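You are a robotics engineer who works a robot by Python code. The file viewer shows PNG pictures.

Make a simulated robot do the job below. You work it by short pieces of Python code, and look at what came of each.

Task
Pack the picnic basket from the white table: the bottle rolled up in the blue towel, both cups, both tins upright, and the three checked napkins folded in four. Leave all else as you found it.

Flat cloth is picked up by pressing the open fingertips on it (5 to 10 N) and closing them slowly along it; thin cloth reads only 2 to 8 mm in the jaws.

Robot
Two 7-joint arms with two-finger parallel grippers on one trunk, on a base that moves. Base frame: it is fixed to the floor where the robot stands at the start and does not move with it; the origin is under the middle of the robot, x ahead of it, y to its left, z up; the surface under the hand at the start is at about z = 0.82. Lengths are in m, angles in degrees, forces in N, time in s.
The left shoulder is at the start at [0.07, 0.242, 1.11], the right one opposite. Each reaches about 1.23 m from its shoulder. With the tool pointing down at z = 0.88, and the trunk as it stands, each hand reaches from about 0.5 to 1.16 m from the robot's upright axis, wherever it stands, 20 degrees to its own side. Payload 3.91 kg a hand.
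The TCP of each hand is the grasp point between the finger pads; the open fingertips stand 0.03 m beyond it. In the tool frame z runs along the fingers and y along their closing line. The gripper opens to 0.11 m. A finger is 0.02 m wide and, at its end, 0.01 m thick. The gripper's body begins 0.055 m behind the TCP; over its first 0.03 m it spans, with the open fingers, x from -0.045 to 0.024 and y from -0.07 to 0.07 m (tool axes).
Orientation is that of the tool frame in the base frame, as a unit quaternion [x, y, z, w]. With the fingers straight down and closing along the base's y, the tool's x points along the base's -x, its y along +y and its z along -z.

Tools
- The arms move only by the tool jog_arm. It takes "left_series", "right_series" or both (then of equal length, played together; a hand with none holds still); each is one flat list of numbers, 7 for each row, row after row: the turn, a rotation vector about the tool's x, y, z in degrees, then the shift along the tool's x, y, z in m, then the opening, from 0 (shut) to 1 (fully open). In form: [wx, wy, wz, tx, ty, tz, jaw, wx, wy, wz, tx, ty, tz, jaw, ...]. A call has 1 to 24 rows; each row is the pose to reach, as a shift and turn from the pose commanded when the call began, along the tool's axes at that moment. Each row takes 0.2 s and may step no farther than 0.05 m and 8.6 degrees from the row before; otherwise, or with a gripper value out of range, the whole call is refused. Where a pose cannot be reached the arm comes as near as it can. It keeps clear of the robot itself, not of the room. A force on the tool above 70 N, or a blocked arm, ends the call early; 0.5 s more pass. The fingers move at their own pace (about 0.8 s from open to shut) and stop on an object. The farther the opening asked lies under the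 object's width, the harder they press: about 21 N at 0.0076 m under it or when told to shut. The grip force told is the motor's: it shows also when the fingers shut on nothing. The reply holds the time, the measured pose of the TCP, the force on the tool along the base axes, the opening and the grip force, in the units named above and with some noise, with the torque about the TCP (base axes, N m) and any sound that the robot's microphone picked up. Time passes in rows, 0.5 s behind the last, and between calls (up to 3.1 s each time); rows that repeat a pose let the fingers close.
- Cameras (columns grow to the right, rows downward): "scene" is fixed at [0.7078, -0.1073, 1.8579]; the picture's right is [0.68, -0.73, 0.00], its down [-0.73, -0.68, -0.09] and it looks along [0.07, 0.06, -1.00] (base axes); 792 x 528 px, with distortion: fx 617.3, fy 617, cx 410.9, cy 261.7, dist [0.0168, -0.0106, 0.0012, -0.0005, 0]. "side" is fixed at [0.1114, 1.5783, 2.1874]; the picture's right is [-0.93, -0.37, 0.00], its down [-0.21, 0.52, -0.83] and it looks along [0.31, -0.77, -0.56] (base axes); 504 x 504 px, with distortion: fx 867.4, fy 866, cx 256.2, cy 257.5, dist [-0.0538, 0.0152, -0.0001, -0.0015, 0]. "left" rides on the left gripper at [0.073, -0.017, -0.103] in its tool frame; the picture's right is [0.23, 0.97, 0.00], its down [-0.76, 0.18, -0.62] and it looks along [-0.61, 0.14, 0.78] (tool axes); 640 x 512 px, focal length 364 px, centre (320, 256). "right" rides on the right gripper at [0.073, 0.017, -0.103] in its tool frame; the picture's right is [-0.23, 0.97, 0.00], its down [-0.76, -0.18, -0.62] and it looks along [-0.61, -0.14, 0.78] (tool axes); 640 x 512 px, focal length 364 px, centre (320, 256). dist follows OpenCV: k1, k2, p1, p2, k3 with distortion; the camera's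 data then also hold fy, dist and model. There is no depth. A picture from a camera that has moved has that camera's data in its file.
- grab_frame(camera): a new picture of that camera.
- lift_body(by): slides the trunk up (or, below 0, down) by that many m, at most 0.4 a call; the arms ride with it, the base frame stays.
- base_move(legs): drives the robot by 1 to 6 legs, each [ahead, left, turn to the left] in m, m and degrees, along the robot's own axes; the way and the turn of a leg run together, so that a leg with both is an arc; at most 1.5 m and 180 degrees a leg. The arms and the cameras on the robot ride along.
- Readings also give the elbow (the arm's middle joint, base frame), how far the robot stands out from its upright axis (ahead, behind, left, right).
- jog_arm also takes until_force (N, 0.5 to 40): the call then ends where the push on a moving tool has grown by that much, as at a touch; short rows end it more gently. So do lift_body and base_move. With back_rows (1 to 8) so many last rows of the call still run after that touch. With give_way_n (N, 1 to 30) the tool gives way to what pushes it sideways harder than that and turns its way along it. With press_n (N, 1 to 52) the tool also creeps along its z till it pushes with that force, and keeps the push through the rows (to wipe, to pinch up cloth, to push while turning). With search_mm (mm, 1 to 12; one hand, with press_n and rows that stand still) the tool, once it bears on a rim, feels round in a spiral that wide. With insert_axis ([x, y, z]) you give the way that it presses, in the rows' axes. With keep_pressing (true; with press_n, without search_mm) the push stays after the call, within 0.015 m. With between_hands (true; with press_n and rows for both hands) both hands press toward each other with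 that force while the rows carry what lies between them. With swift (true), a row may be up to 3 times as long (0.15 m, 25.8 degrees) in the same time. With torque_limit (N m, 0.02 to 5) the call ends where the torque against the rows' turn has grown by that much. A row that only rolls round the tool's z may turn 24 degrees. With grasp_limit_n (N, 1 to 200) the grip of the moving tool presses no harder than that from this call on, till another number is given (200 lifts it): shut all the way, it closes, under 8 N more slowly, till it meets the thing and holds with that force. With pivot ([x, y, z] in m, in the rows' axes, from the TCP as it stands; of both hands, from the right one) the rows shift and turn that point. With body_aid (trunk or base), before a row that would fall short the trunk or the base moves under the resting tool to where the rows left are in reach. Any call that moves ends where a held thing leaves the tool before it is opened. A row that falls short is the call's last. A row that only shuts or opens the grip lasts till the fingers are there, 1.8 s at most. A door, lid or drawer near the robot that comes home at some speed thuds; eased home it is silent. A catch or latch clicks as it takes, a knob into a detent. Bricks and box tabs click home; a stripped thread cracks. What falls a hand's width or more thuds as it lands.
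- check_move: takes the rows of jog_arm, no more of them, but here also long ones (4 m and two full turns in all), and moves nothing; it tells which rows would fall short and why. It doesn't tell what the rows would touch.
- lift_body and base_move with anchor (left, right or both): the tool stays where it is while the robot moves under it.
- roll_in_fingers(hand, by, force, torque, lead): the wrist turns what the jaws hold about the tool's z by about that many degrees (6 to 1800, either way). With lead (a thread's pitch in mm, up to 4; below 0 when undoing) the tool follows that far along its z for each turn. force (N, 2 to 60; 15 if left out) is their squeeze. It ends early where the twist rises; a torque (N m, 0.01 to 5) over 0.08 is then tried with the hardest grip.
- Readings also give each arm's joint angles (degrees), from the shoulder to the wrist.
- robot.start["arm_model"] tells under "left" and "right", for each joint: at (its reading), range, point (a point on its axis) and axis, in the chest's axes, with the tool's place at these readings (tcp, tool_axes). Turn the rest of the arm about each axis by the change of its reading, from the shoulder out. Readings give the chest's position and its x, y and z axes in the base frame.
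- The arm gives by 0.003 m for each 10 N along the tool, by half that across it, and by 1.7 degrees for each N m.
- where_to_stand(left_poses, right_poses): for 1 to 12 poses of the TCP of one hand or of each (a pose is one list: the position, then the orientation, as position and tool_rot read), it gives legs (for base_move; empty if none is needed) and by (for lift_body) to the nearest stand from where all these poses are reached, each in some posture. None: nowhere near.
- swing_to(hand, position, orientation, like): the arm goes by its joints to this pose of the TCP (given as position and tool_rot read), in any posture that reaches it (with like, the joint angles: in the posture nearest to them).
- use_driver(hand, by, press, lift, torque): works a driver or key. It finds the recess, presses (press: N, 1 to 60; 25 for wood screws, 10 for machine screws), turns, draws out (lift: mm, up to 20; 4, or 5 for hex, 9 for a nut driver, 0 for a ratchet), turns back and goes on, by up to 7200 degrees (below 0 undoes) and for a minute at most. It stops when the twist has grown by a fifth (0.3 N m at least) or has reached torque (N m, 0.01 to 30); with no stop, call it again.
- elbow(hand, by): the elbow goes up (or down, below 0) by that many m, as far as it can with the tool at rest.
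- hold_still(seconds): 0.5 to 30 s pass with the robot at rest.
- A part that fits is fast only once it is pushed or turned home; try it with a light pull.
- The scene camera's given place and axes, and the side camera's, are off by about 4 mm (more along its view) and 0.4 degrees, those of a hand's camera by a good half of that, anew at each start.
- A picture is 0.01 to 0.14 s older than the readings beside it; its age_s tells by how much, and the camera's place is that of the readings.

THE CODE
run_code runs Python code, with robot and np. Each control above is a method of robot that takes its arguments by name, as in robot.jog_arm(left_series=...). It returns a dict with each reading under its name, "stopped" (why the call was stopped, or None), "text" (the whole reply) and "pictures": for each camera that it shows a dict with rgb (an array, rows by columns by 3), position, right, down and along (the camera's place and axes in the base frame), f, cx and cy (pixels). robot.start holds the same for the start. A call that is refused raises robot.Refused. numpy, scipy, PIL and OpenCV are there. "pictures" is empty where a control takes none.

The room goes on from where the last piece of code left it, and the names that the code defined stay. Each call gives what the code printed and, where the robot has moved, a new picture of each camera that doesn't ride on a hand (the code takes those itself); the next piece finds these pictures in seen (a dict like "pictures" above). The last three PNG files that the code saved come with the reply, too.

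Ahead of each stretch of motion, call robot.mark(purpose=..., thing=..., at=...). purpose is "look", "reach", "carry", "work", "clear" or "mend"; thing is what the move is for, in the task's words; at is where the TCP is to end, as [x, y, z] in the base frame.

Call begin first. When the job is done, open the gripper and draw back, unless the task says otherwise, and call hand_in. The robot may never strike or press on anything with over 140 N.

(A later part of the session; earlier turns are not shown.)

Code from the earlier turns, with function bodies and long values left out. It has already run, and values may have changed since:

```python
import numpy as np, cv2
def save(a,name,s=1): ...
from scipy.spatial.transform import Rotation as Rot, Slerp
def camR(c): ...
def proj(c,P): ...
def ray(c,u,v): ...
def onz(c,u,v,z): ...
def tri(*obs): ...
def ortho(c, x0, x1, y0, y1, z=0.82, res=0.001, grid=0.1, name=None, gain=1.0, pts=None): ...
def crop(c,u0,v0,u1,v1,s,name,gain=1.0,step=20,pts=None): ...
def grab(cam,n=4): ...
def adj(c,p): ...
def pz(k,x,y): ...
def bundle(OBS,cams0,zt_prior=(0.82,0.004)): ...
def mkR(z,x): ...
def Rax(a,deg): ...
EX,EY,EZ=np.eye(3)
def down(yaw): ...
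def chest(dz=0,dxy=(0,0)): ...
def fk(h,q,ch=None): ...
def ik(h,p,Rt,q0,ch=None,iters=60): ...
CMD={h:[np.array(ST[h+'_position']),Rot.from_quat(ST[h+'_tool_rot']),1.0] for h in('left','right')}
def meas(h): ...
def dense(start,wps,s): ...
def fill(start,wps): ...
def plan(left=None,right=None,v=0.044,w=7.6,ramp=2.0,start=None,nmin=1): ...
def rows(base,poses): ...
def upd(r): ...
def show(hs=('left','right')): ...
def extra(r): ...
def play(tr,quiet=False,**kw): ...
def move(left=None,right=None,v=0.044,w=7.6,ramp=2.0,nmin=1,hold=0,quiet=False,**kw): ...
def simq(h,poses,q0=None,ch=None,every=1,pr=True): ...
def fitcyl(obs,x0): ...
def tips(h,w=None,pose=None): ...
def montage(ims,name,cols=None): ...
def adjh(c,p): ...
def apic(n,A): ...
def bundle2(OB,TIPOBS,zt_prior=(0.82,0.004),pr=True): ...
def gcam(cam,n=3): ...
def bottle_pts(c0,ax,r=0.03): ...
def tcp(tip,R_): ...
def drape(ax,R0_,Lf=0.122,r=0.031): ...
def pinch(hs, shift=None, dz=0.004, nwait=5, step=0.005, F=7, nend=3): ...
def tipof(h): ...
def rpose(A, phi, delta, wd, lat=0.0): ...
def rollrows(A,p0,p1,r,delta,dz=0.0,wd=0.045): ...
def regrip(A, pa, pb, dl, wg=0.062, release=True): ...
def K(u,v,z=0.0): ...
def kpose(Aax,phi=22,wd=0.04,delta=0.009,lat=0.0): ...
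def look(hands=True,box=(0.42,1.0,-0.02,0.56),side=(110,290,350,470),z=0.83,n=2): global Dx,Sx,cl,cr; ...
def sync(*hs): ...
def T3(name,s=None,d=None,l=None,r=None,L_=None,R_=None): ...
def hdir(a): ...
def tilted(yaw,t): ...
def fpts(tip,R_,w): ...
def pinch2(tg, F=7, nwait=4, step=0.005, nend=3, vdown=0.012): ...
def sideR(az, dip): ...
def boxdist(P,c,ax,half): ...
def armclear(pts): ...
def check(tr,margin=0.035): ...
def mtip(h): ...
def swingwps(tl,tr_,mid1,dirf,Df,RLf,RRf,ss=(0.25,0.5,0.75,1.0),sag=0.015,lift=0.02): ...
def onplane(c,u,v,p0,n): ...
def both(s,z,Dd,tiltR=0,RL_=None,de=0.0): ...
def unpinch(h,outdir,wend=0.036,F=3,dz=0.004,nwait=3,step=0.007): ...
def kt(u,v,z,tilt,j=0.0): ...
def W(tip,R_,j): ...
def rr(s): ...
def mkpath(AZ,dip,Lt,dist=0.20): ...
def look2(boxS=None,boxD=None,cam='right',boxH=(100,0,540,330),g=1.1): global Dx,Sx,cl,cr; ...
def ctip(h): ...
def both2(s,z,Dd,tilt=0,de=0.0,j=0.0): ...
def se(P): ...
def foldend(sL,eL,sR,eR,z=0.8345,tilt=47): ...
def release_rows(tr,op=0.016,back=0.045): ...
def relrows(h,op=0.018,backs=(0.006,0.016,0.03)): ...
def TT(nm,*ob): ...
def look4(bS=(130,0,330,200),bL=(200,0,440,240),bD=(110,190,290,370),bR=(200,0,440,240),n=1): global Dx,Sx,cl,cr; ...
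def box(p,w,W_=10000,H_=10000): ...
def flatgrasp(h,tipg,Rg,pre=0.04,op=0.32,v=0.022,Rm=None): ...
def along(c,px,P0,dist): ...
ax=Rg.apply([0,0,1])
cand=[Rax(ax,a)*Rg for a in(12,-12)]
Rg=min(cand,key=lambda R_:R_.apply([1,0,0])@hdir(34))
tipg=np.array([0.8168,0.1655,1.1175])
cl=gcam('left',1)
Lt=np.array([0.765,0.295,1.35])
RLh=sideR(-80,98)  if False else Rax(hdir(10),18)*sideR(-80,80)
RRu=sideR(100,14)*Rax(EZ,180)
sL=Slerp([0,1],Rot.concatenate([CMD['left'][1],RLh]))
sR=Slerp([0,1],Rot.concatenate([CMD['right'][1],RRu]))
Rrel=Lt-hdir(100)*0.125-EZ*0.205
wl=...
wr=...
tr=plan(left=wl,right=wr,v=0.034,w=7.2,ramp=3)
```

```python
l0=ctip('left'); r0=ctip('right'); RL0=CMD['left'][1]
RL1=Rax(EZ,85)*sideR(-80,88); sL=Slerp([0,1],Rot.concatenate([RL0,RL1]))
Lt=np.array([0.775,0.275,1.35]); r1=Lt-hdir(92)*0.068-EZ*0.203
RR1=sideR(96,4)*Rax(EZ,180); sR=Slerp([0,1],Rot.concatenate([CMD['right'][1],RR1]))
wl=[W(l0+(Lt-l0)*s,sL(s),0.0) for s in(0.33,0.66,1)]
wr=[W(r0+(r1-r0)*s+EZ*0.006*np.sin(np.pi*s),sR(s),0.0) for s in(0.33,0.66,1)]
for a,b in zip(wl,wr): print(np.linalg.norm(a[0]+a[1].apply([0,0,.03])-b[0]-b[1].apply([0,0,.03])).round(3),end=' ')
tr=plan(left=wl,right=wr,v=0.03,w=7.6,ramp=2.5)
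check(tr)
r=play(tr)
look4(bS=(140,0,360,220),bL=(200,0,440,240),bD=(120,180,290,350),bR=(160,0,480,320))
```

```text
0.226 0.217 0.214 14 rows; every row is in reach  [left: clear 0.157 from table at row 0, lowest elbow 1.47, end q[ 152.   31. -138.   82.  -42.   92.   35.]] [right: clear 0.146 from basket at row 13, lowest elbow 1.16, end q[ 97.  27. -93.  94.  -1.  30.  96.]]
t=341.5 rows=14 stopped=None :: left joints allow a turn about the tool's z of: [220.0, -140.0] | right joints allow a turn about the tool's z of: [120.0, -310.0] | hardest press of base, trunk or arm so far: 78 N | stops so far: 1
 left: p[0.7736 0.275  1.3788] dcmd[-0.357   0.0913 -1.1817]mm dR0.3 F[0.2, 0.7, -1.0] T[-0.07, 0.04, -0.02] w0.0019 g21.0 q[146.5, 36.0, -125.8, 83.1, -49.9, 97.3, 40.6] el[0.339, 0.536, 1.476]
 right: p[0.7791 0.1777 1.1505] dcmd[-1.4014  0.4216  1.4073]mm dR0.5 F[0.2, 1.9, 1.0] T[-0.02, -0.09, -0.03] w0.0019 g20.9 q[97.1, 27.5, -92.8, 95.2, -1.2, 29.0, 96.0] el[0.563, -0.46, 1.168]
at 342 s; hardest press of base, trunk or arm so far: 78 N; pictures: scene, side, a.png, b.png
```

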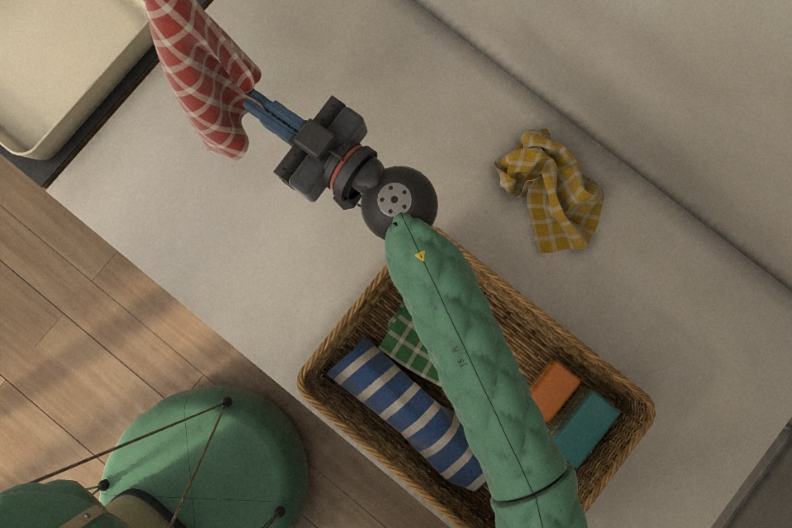

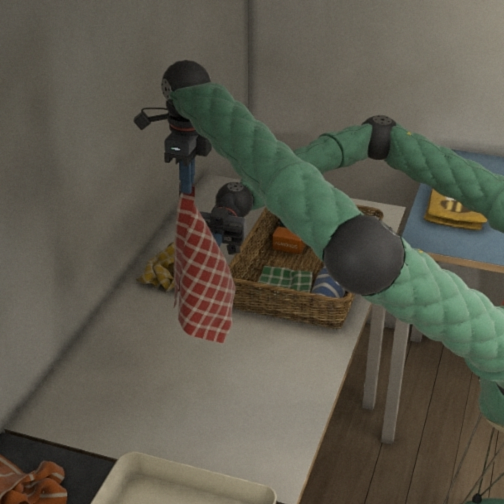

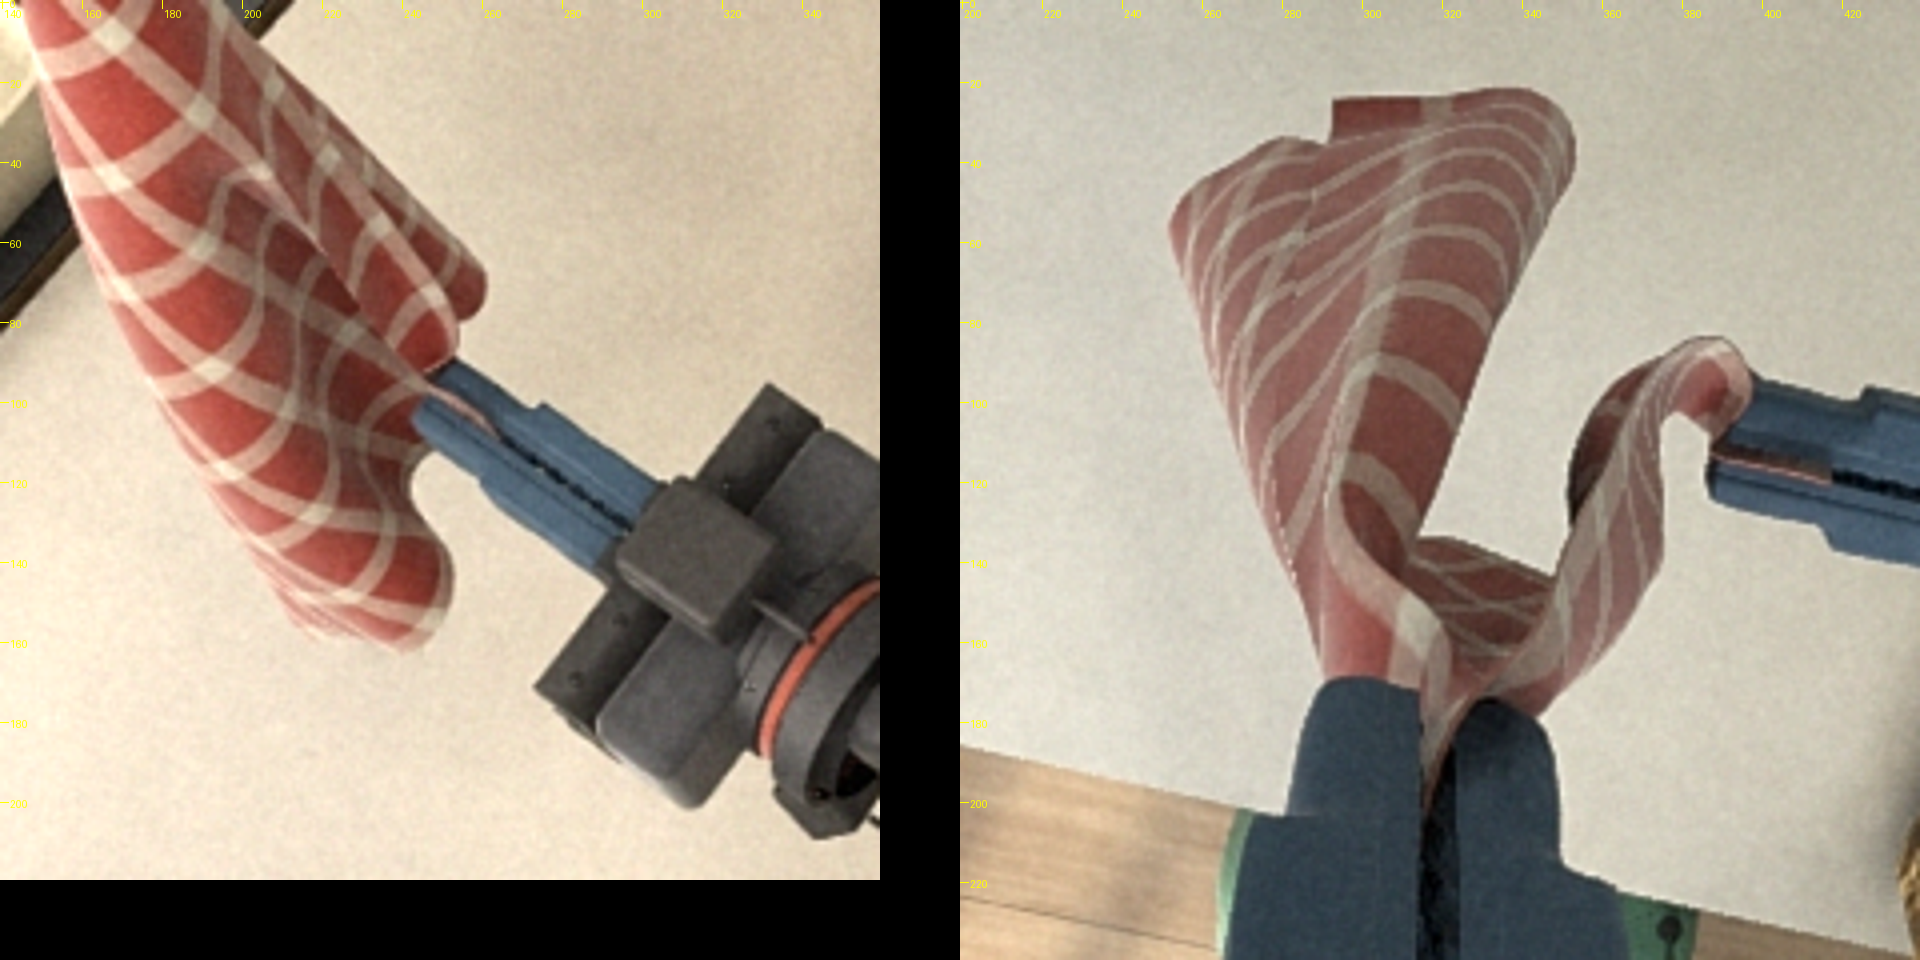

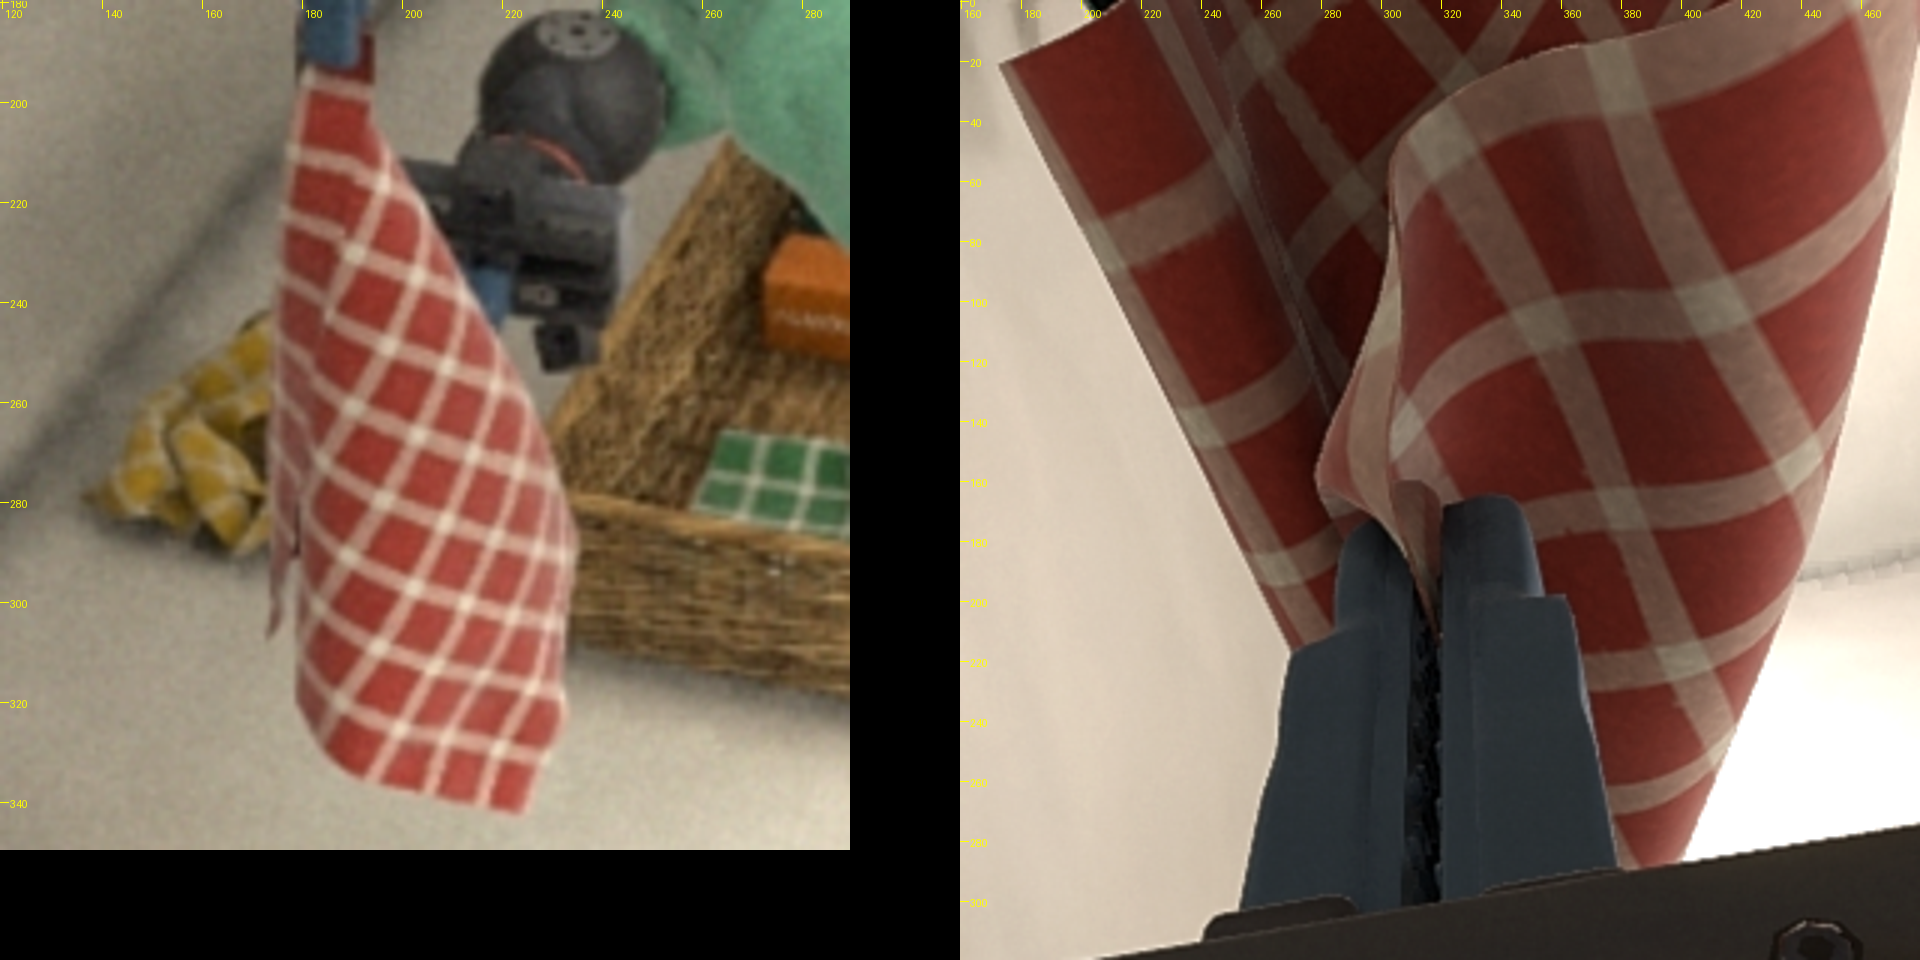

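```python
r0=ctip('right'); RR0=CMD['right'][1]; RR1=sideR(102,6); r1=np.array([0.795,0.135,1.125])
def rr(s): return Slerp([0,1],Rot.concatenate([RR0,RR1*Rax(EZ,180)]))(s)*Rax(EZ,-180*s)
o=[[CMD['right'][0],RR0,j] for j in(0.2,0.36)]
wr=[W(r0-hdir(96)*0.03,rr(0.02),0.36)]+[W(r0+(r1-r0)*f,rr(s),0.36) for f,s in((0.8,0.25),(0.93,0.5),(1,0.75),(1,1))]
t2=plan(right=wr,start={'right':o[-1]},v=0.025,w=8.2,ramp=1.5)
tr={'right':o+t2['right']}
check(tr); simq('right',tr['right'],every=6)
robot.mark(purpose='reach',thing='red checked napkin',at=list(map(float,tr['right'][-1][0])))
r=play(tr)
```

```text
27 rows; right hand would fall short: row 24 (row 24: joint 3, 7 at its end (1 is at the shoulder); short by 0.001 m and 60.0 degrees; another posture of the arm reaches the last pose; with body_aid the robot looks for a place from which the rows are in reach)  [right: clear -0.074 from basket at row 26, lowest elbow 0.94, end q[ 69.  24. -54.  90. -50.  55. -53.]]
Traceback (most recent call last):
  File "code132", line 8, in <module>
    check(tr); simq('right',tr['right'],every=6)
    ~~~~~^^^^
  File "code48", line 25, in check
    if not ok: raise RuntimeError('check failed')
               ^^^^^^^^^^^^^^^^^^^^^^^^^^^^^^^^^^
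RuntimeError: check failed
at 343 s; hardest press of base, trunk or arm so far: 78 N; pictures: scene, side
```

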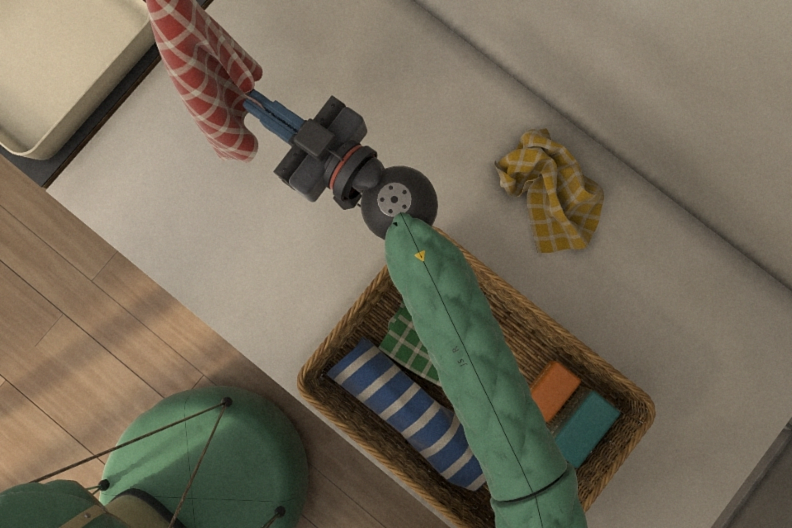

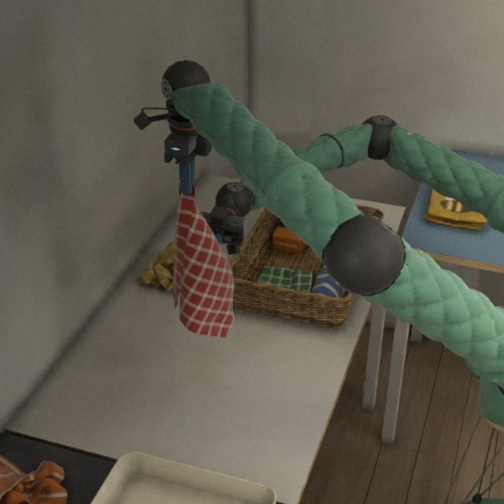

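```python
look4(bS=(140,0,340,200),bL=(220,0,420,200),bD=(130,200,280,350),bR=(200,0,440,240))
```

```text
at 343 s; hardest press of base, trunk or arm so far: 78 N; pictures: a.png, b.png
```

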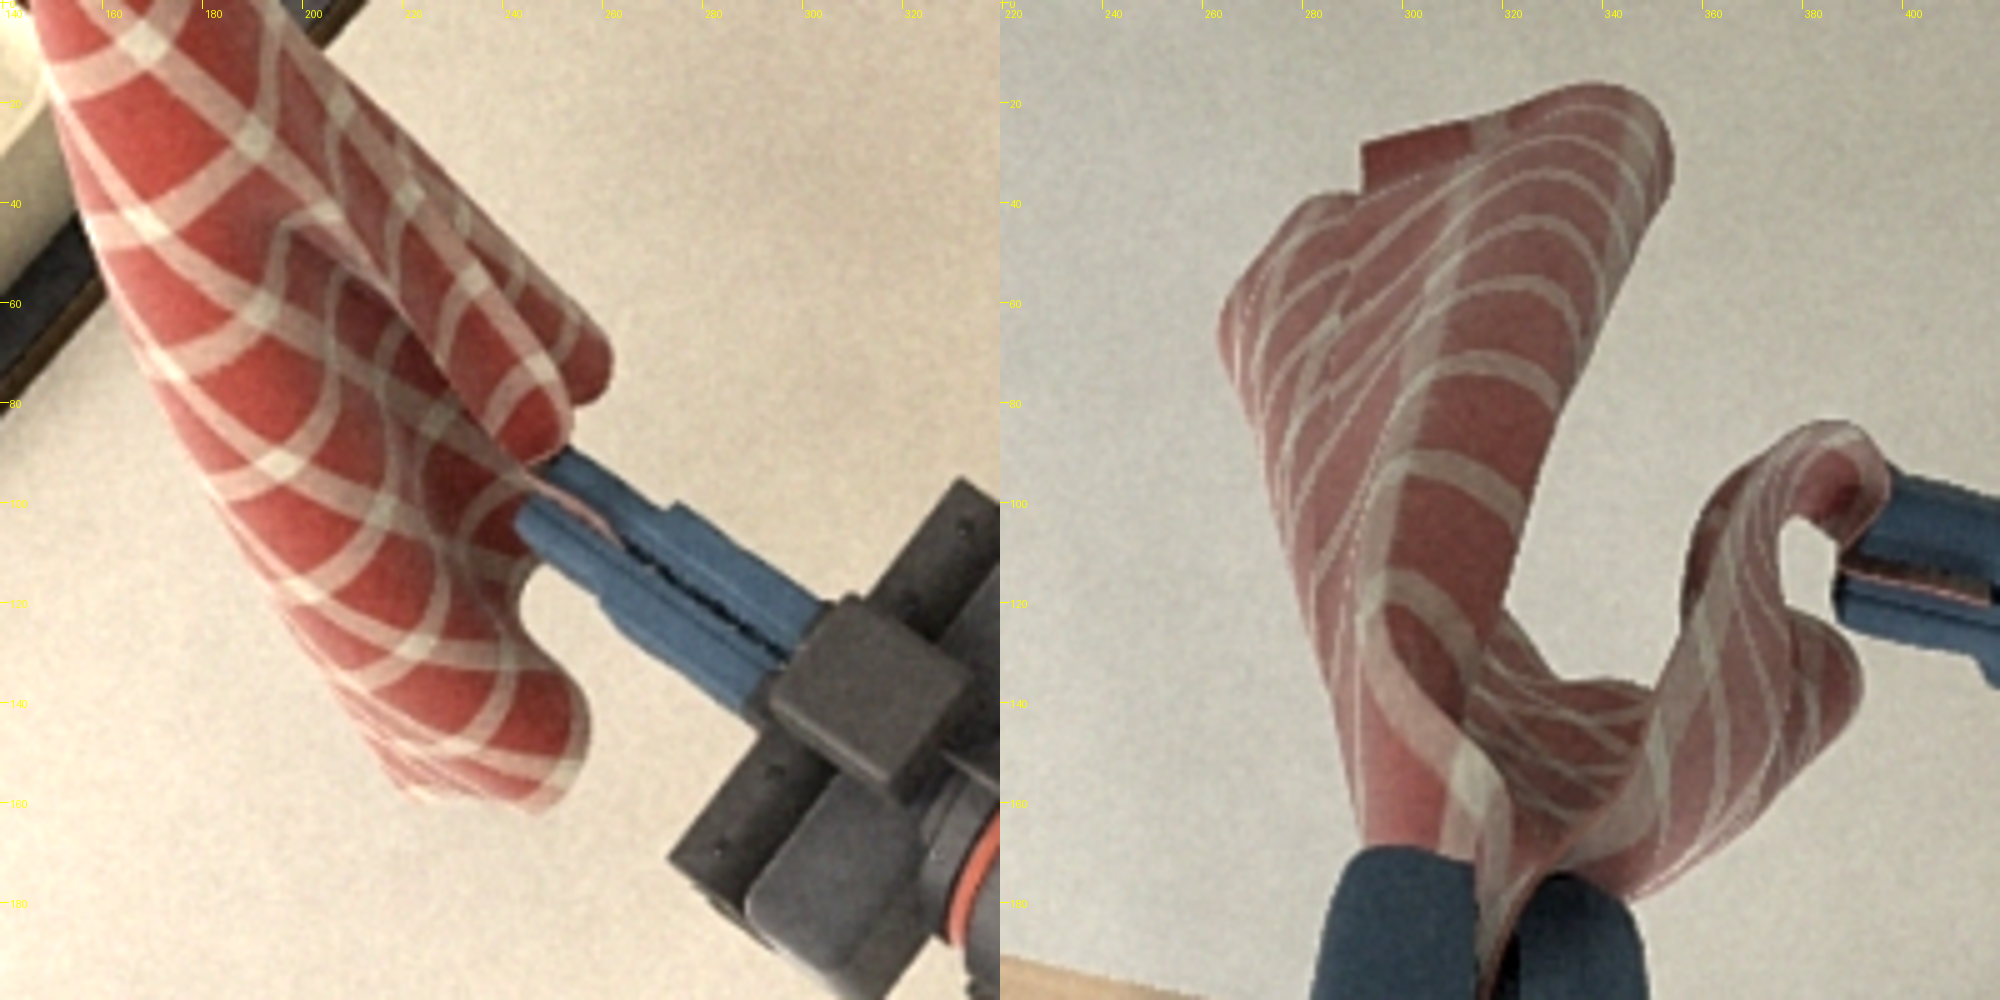

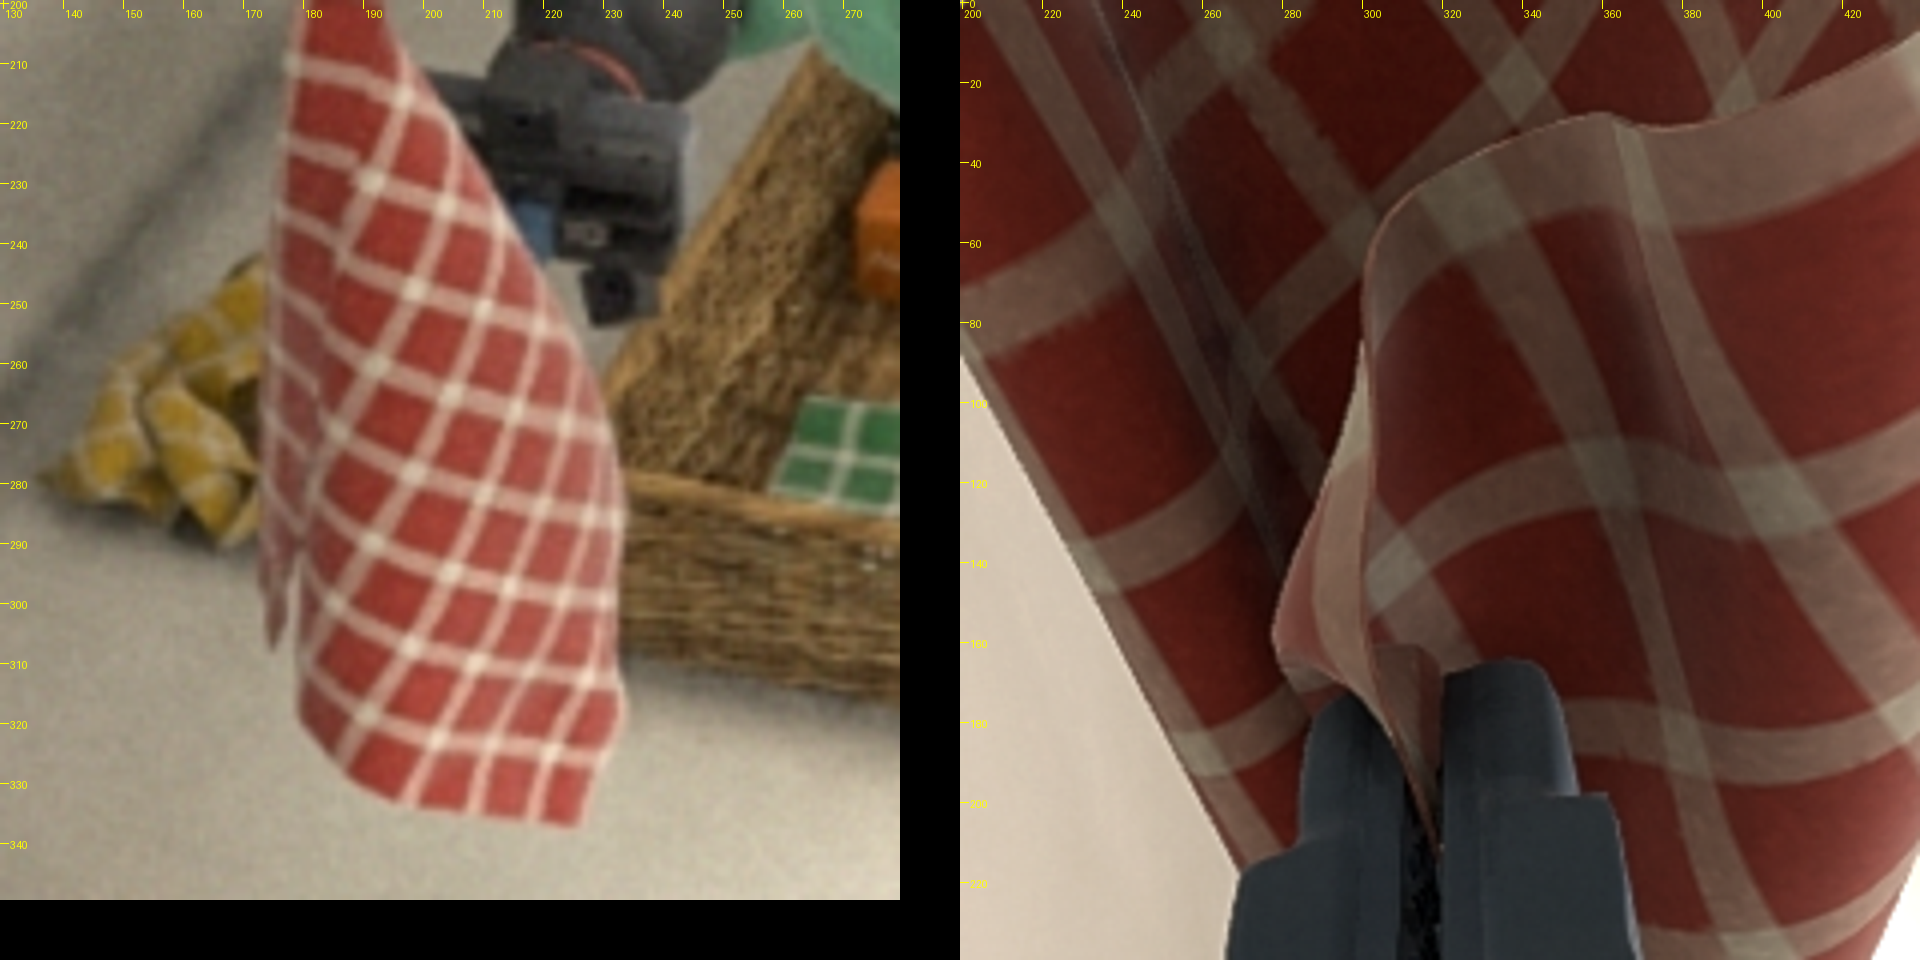

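```python
r0=ctip('right'); RR0=CMD['right'][1]
o=[[CMD['right'][0],RR0,j] for j in(0.2,0.36)]
t2=plan(right=[W(r0-hdir(96)*0.03,RR0,0.36),W(r0-hdir(96)*0.055-EZ*0.012,RR0,0.36)],start={'right':o[-1]},v=0.02,ramp=1.5)
tr={'right':o+t2['right']}
check(tr)
robot.mark(purpose='clear',thing='red checked napkin',at=list(map(float,tr['right'][-1][0])))
r=play(tr)
```

```text
7 rows; every row is in reach  [right: clear 0.136 from basket at row 6, lowest elbow 1.15, end q[ 96.  32. -93.  95.  -2.  33.  95.]]
t=345.4 rows=7 stopped=None :: right joints allow a turn about the tool's z of: [120.0, -310.0] | hardest press of base, trunk or arm so far: 78 N | stops so far: 1
 right: p[0.7853 0.1225 1.1384] dcmd[-0.9504 -0.0797  1.3073]mm dR0.6 F[0.3, 1.4, 0.4] T[0.04, -0.06, -0.04] w0.0398 g0.0 q[96.0, 32.4, -92.6, 96.7, -1.6, 32.2, 94.7] el[0.544, -0.501, 1.156]
at 346 s; hardest press of base, trunk or arm so far: 78 N; pictures: scene, side
```

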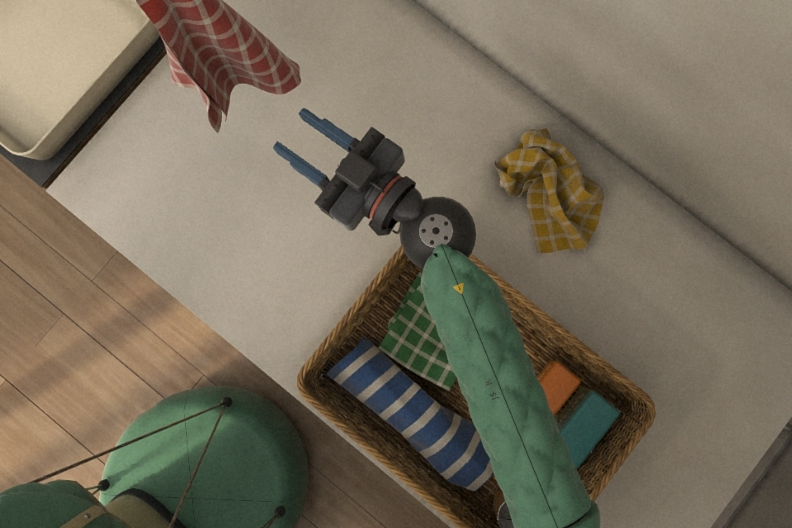

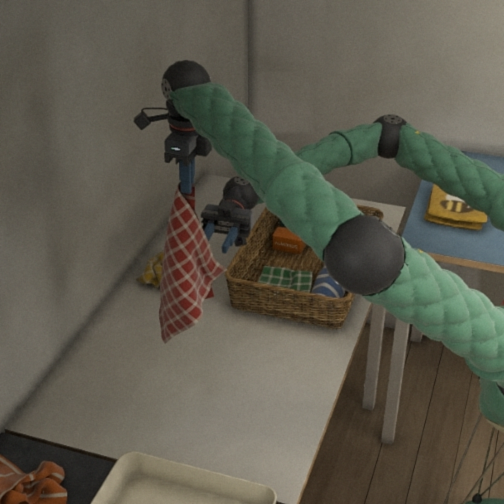

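```python
look4(bS=(150,10,310,170),bL=(240,20,420,200),bD=(150,220,270,340),bR=(220,0,460,240))
```

```text
at 350 s; hardest press of base, trunk or arm so far: 78 N; pictures: a.png, b.png
```

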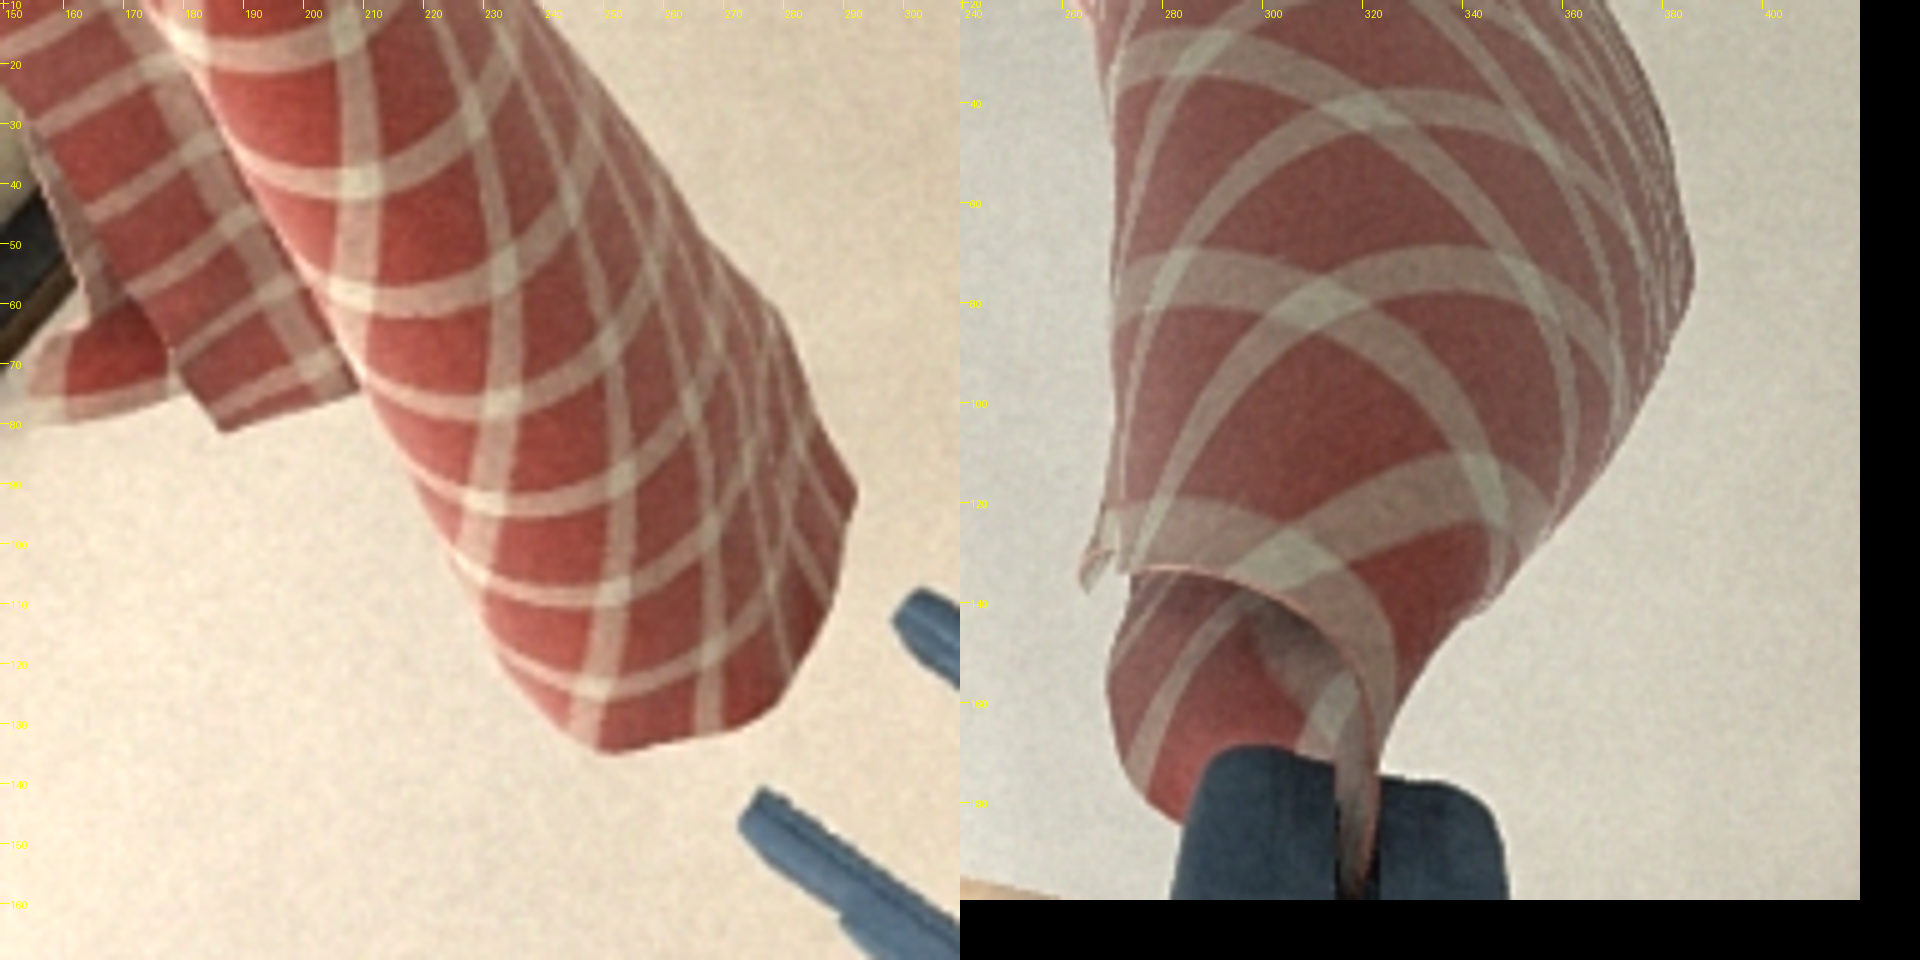

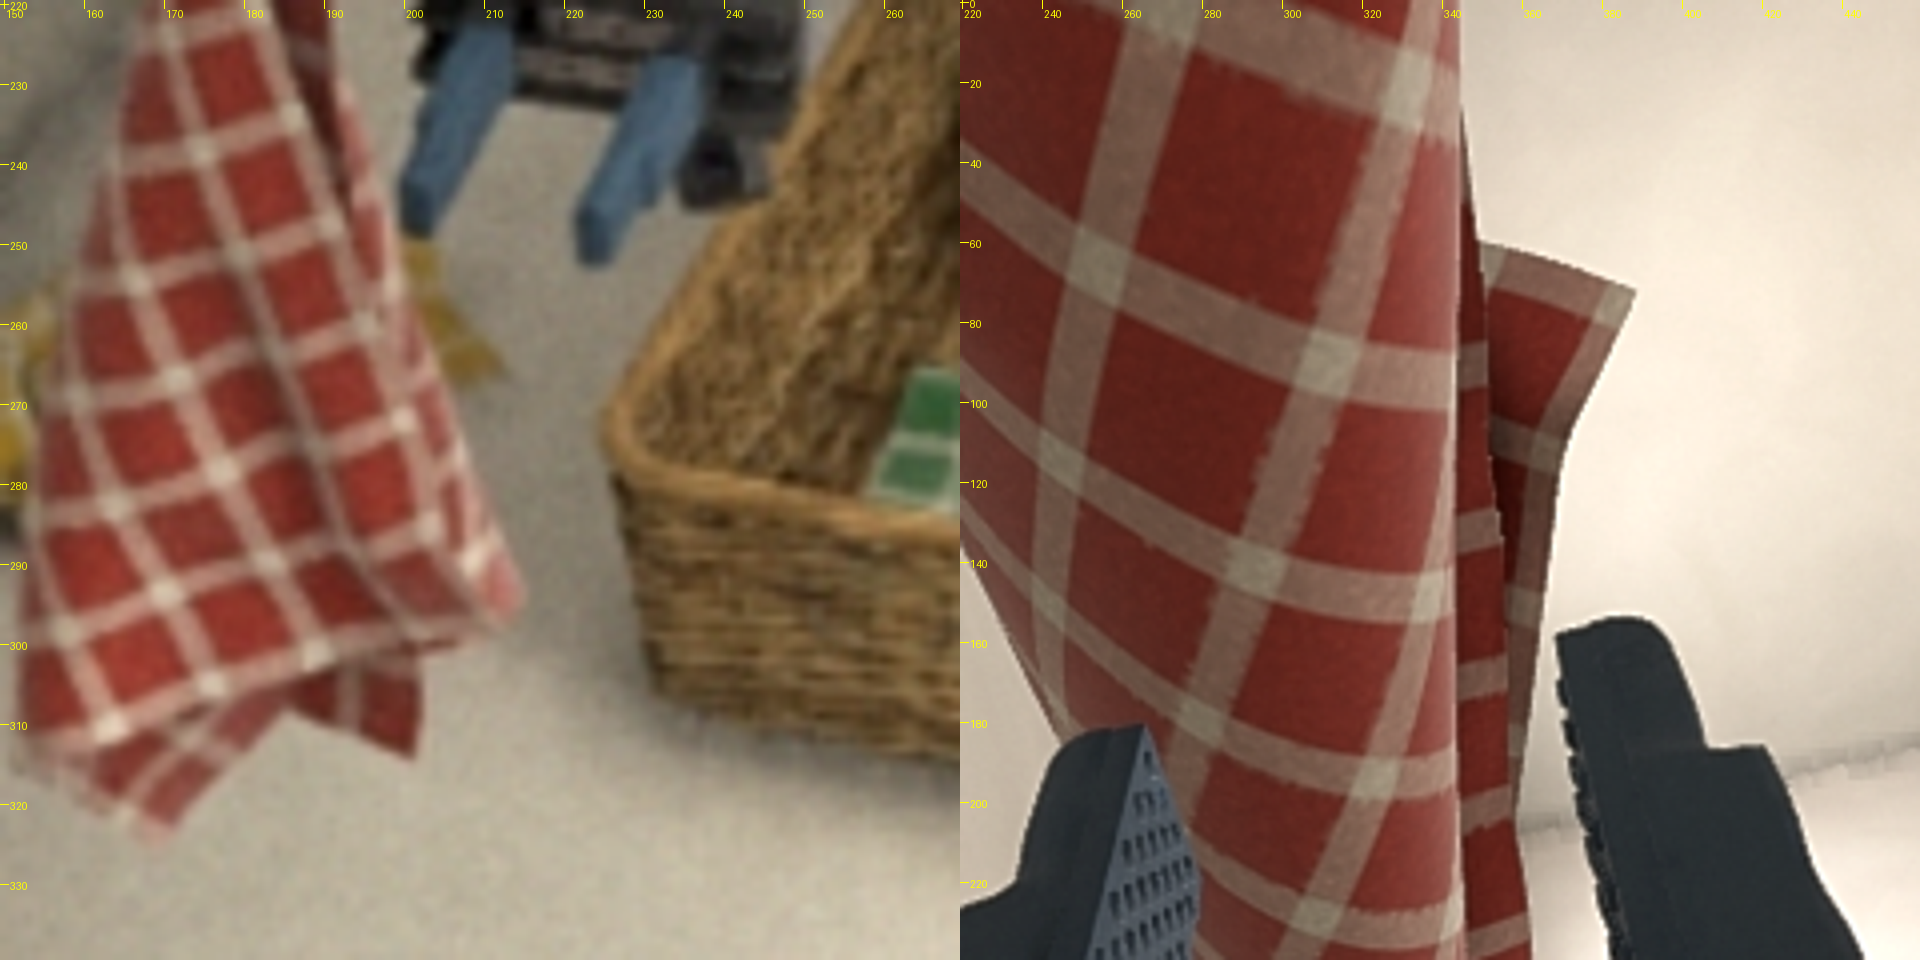

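```python
look4(bS=(110,0,310,200),bL=(220,0,440,220),bD=(140,190,290,340),bR=(240,0,480,240))
```

```text
at 353 s; hardest press of base, trunk or arm so far: 78 N; pictures: a.png, b.png
```

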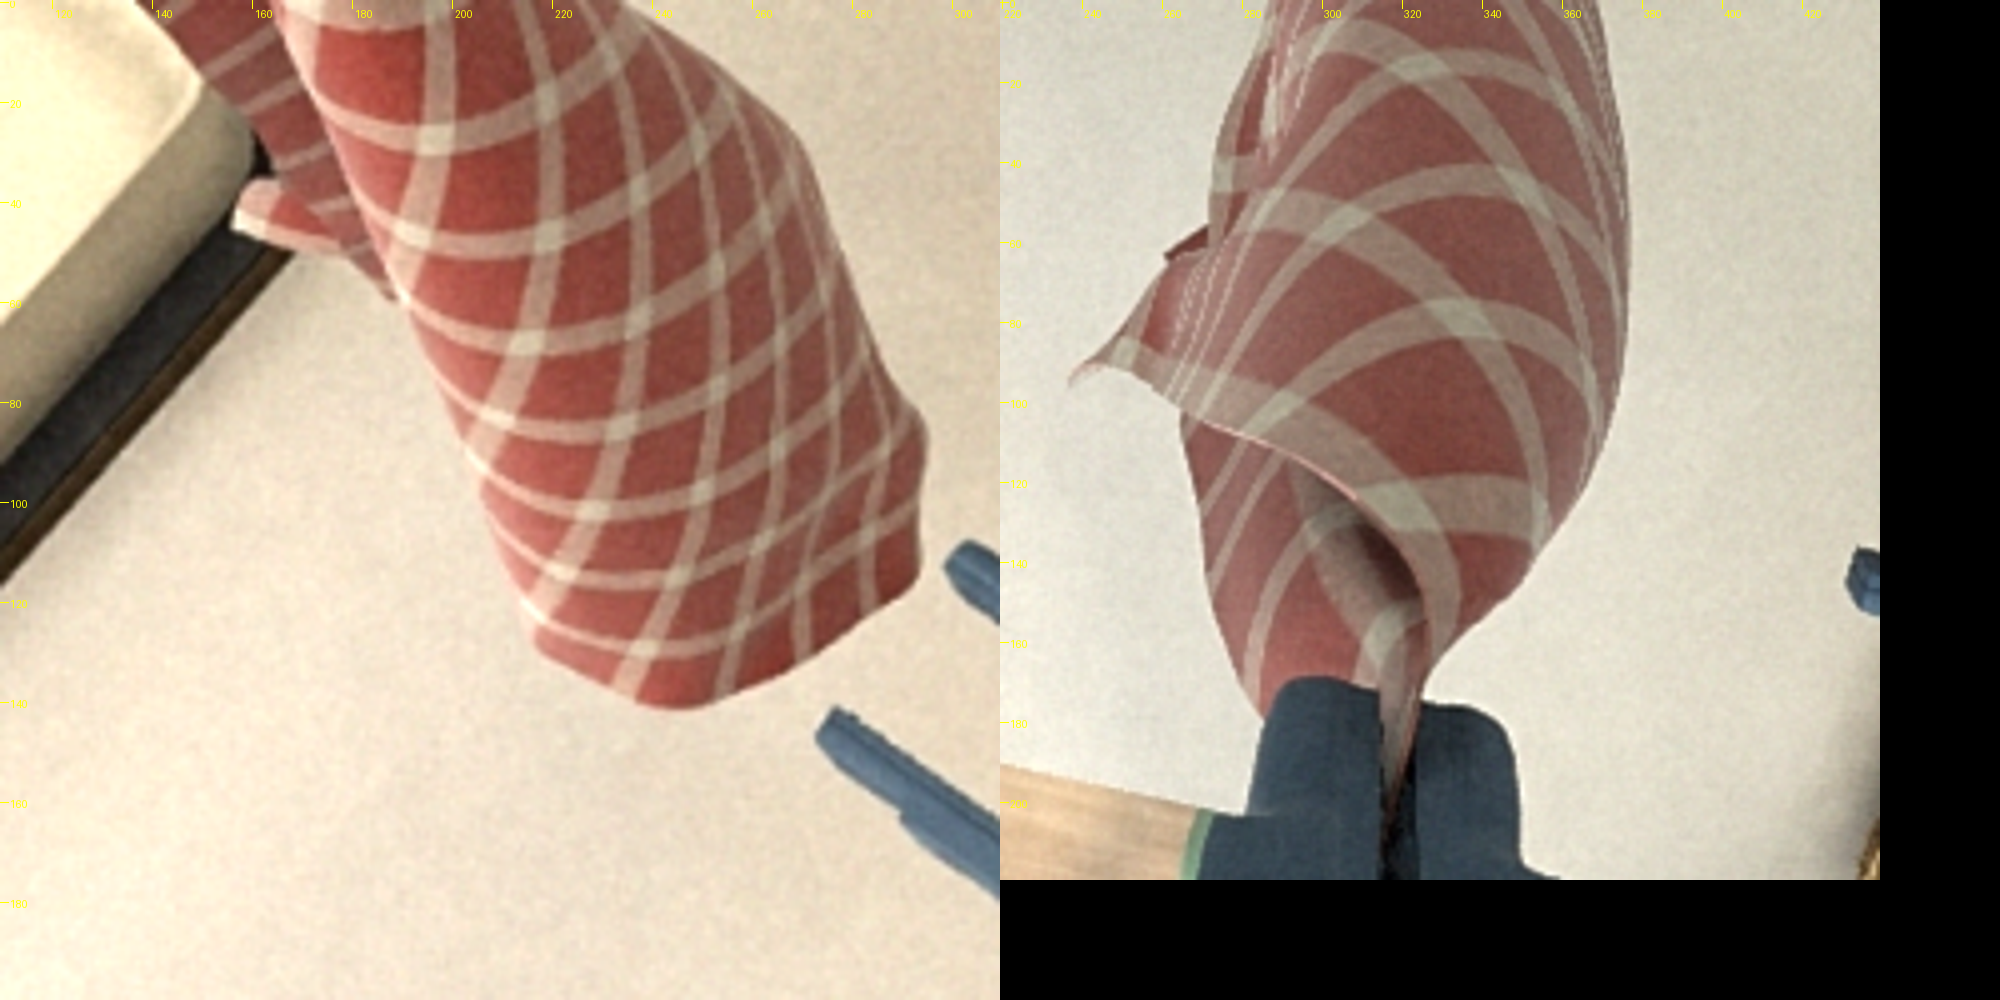

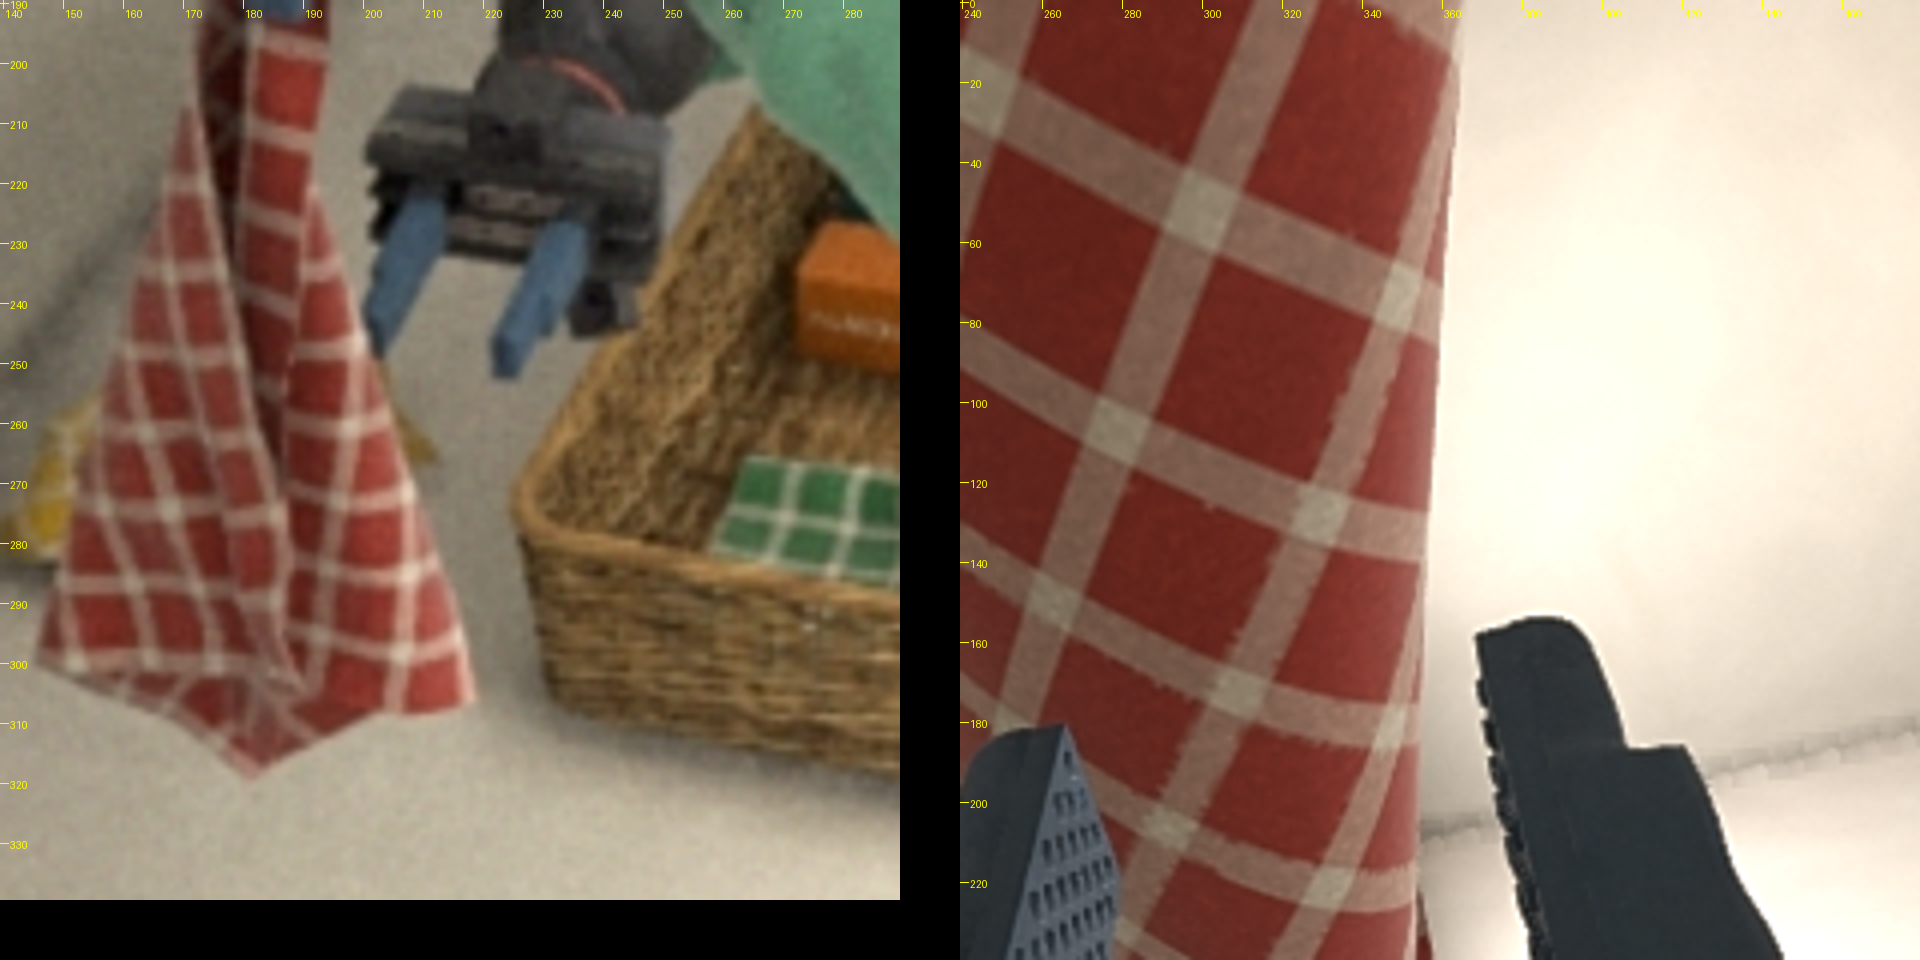

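```python
r=robot.hold_still(seconds=5); upd(r)
look4(bS=(110,0,310,200),bL=(220,0,440,220),bD=(140,190,290,340),bR=(240,0,480,240))
```

```text
at 359 s; hardest press of base, trunk or arm so far: 78 N; pictures: scene, side, a.png, b.png
```

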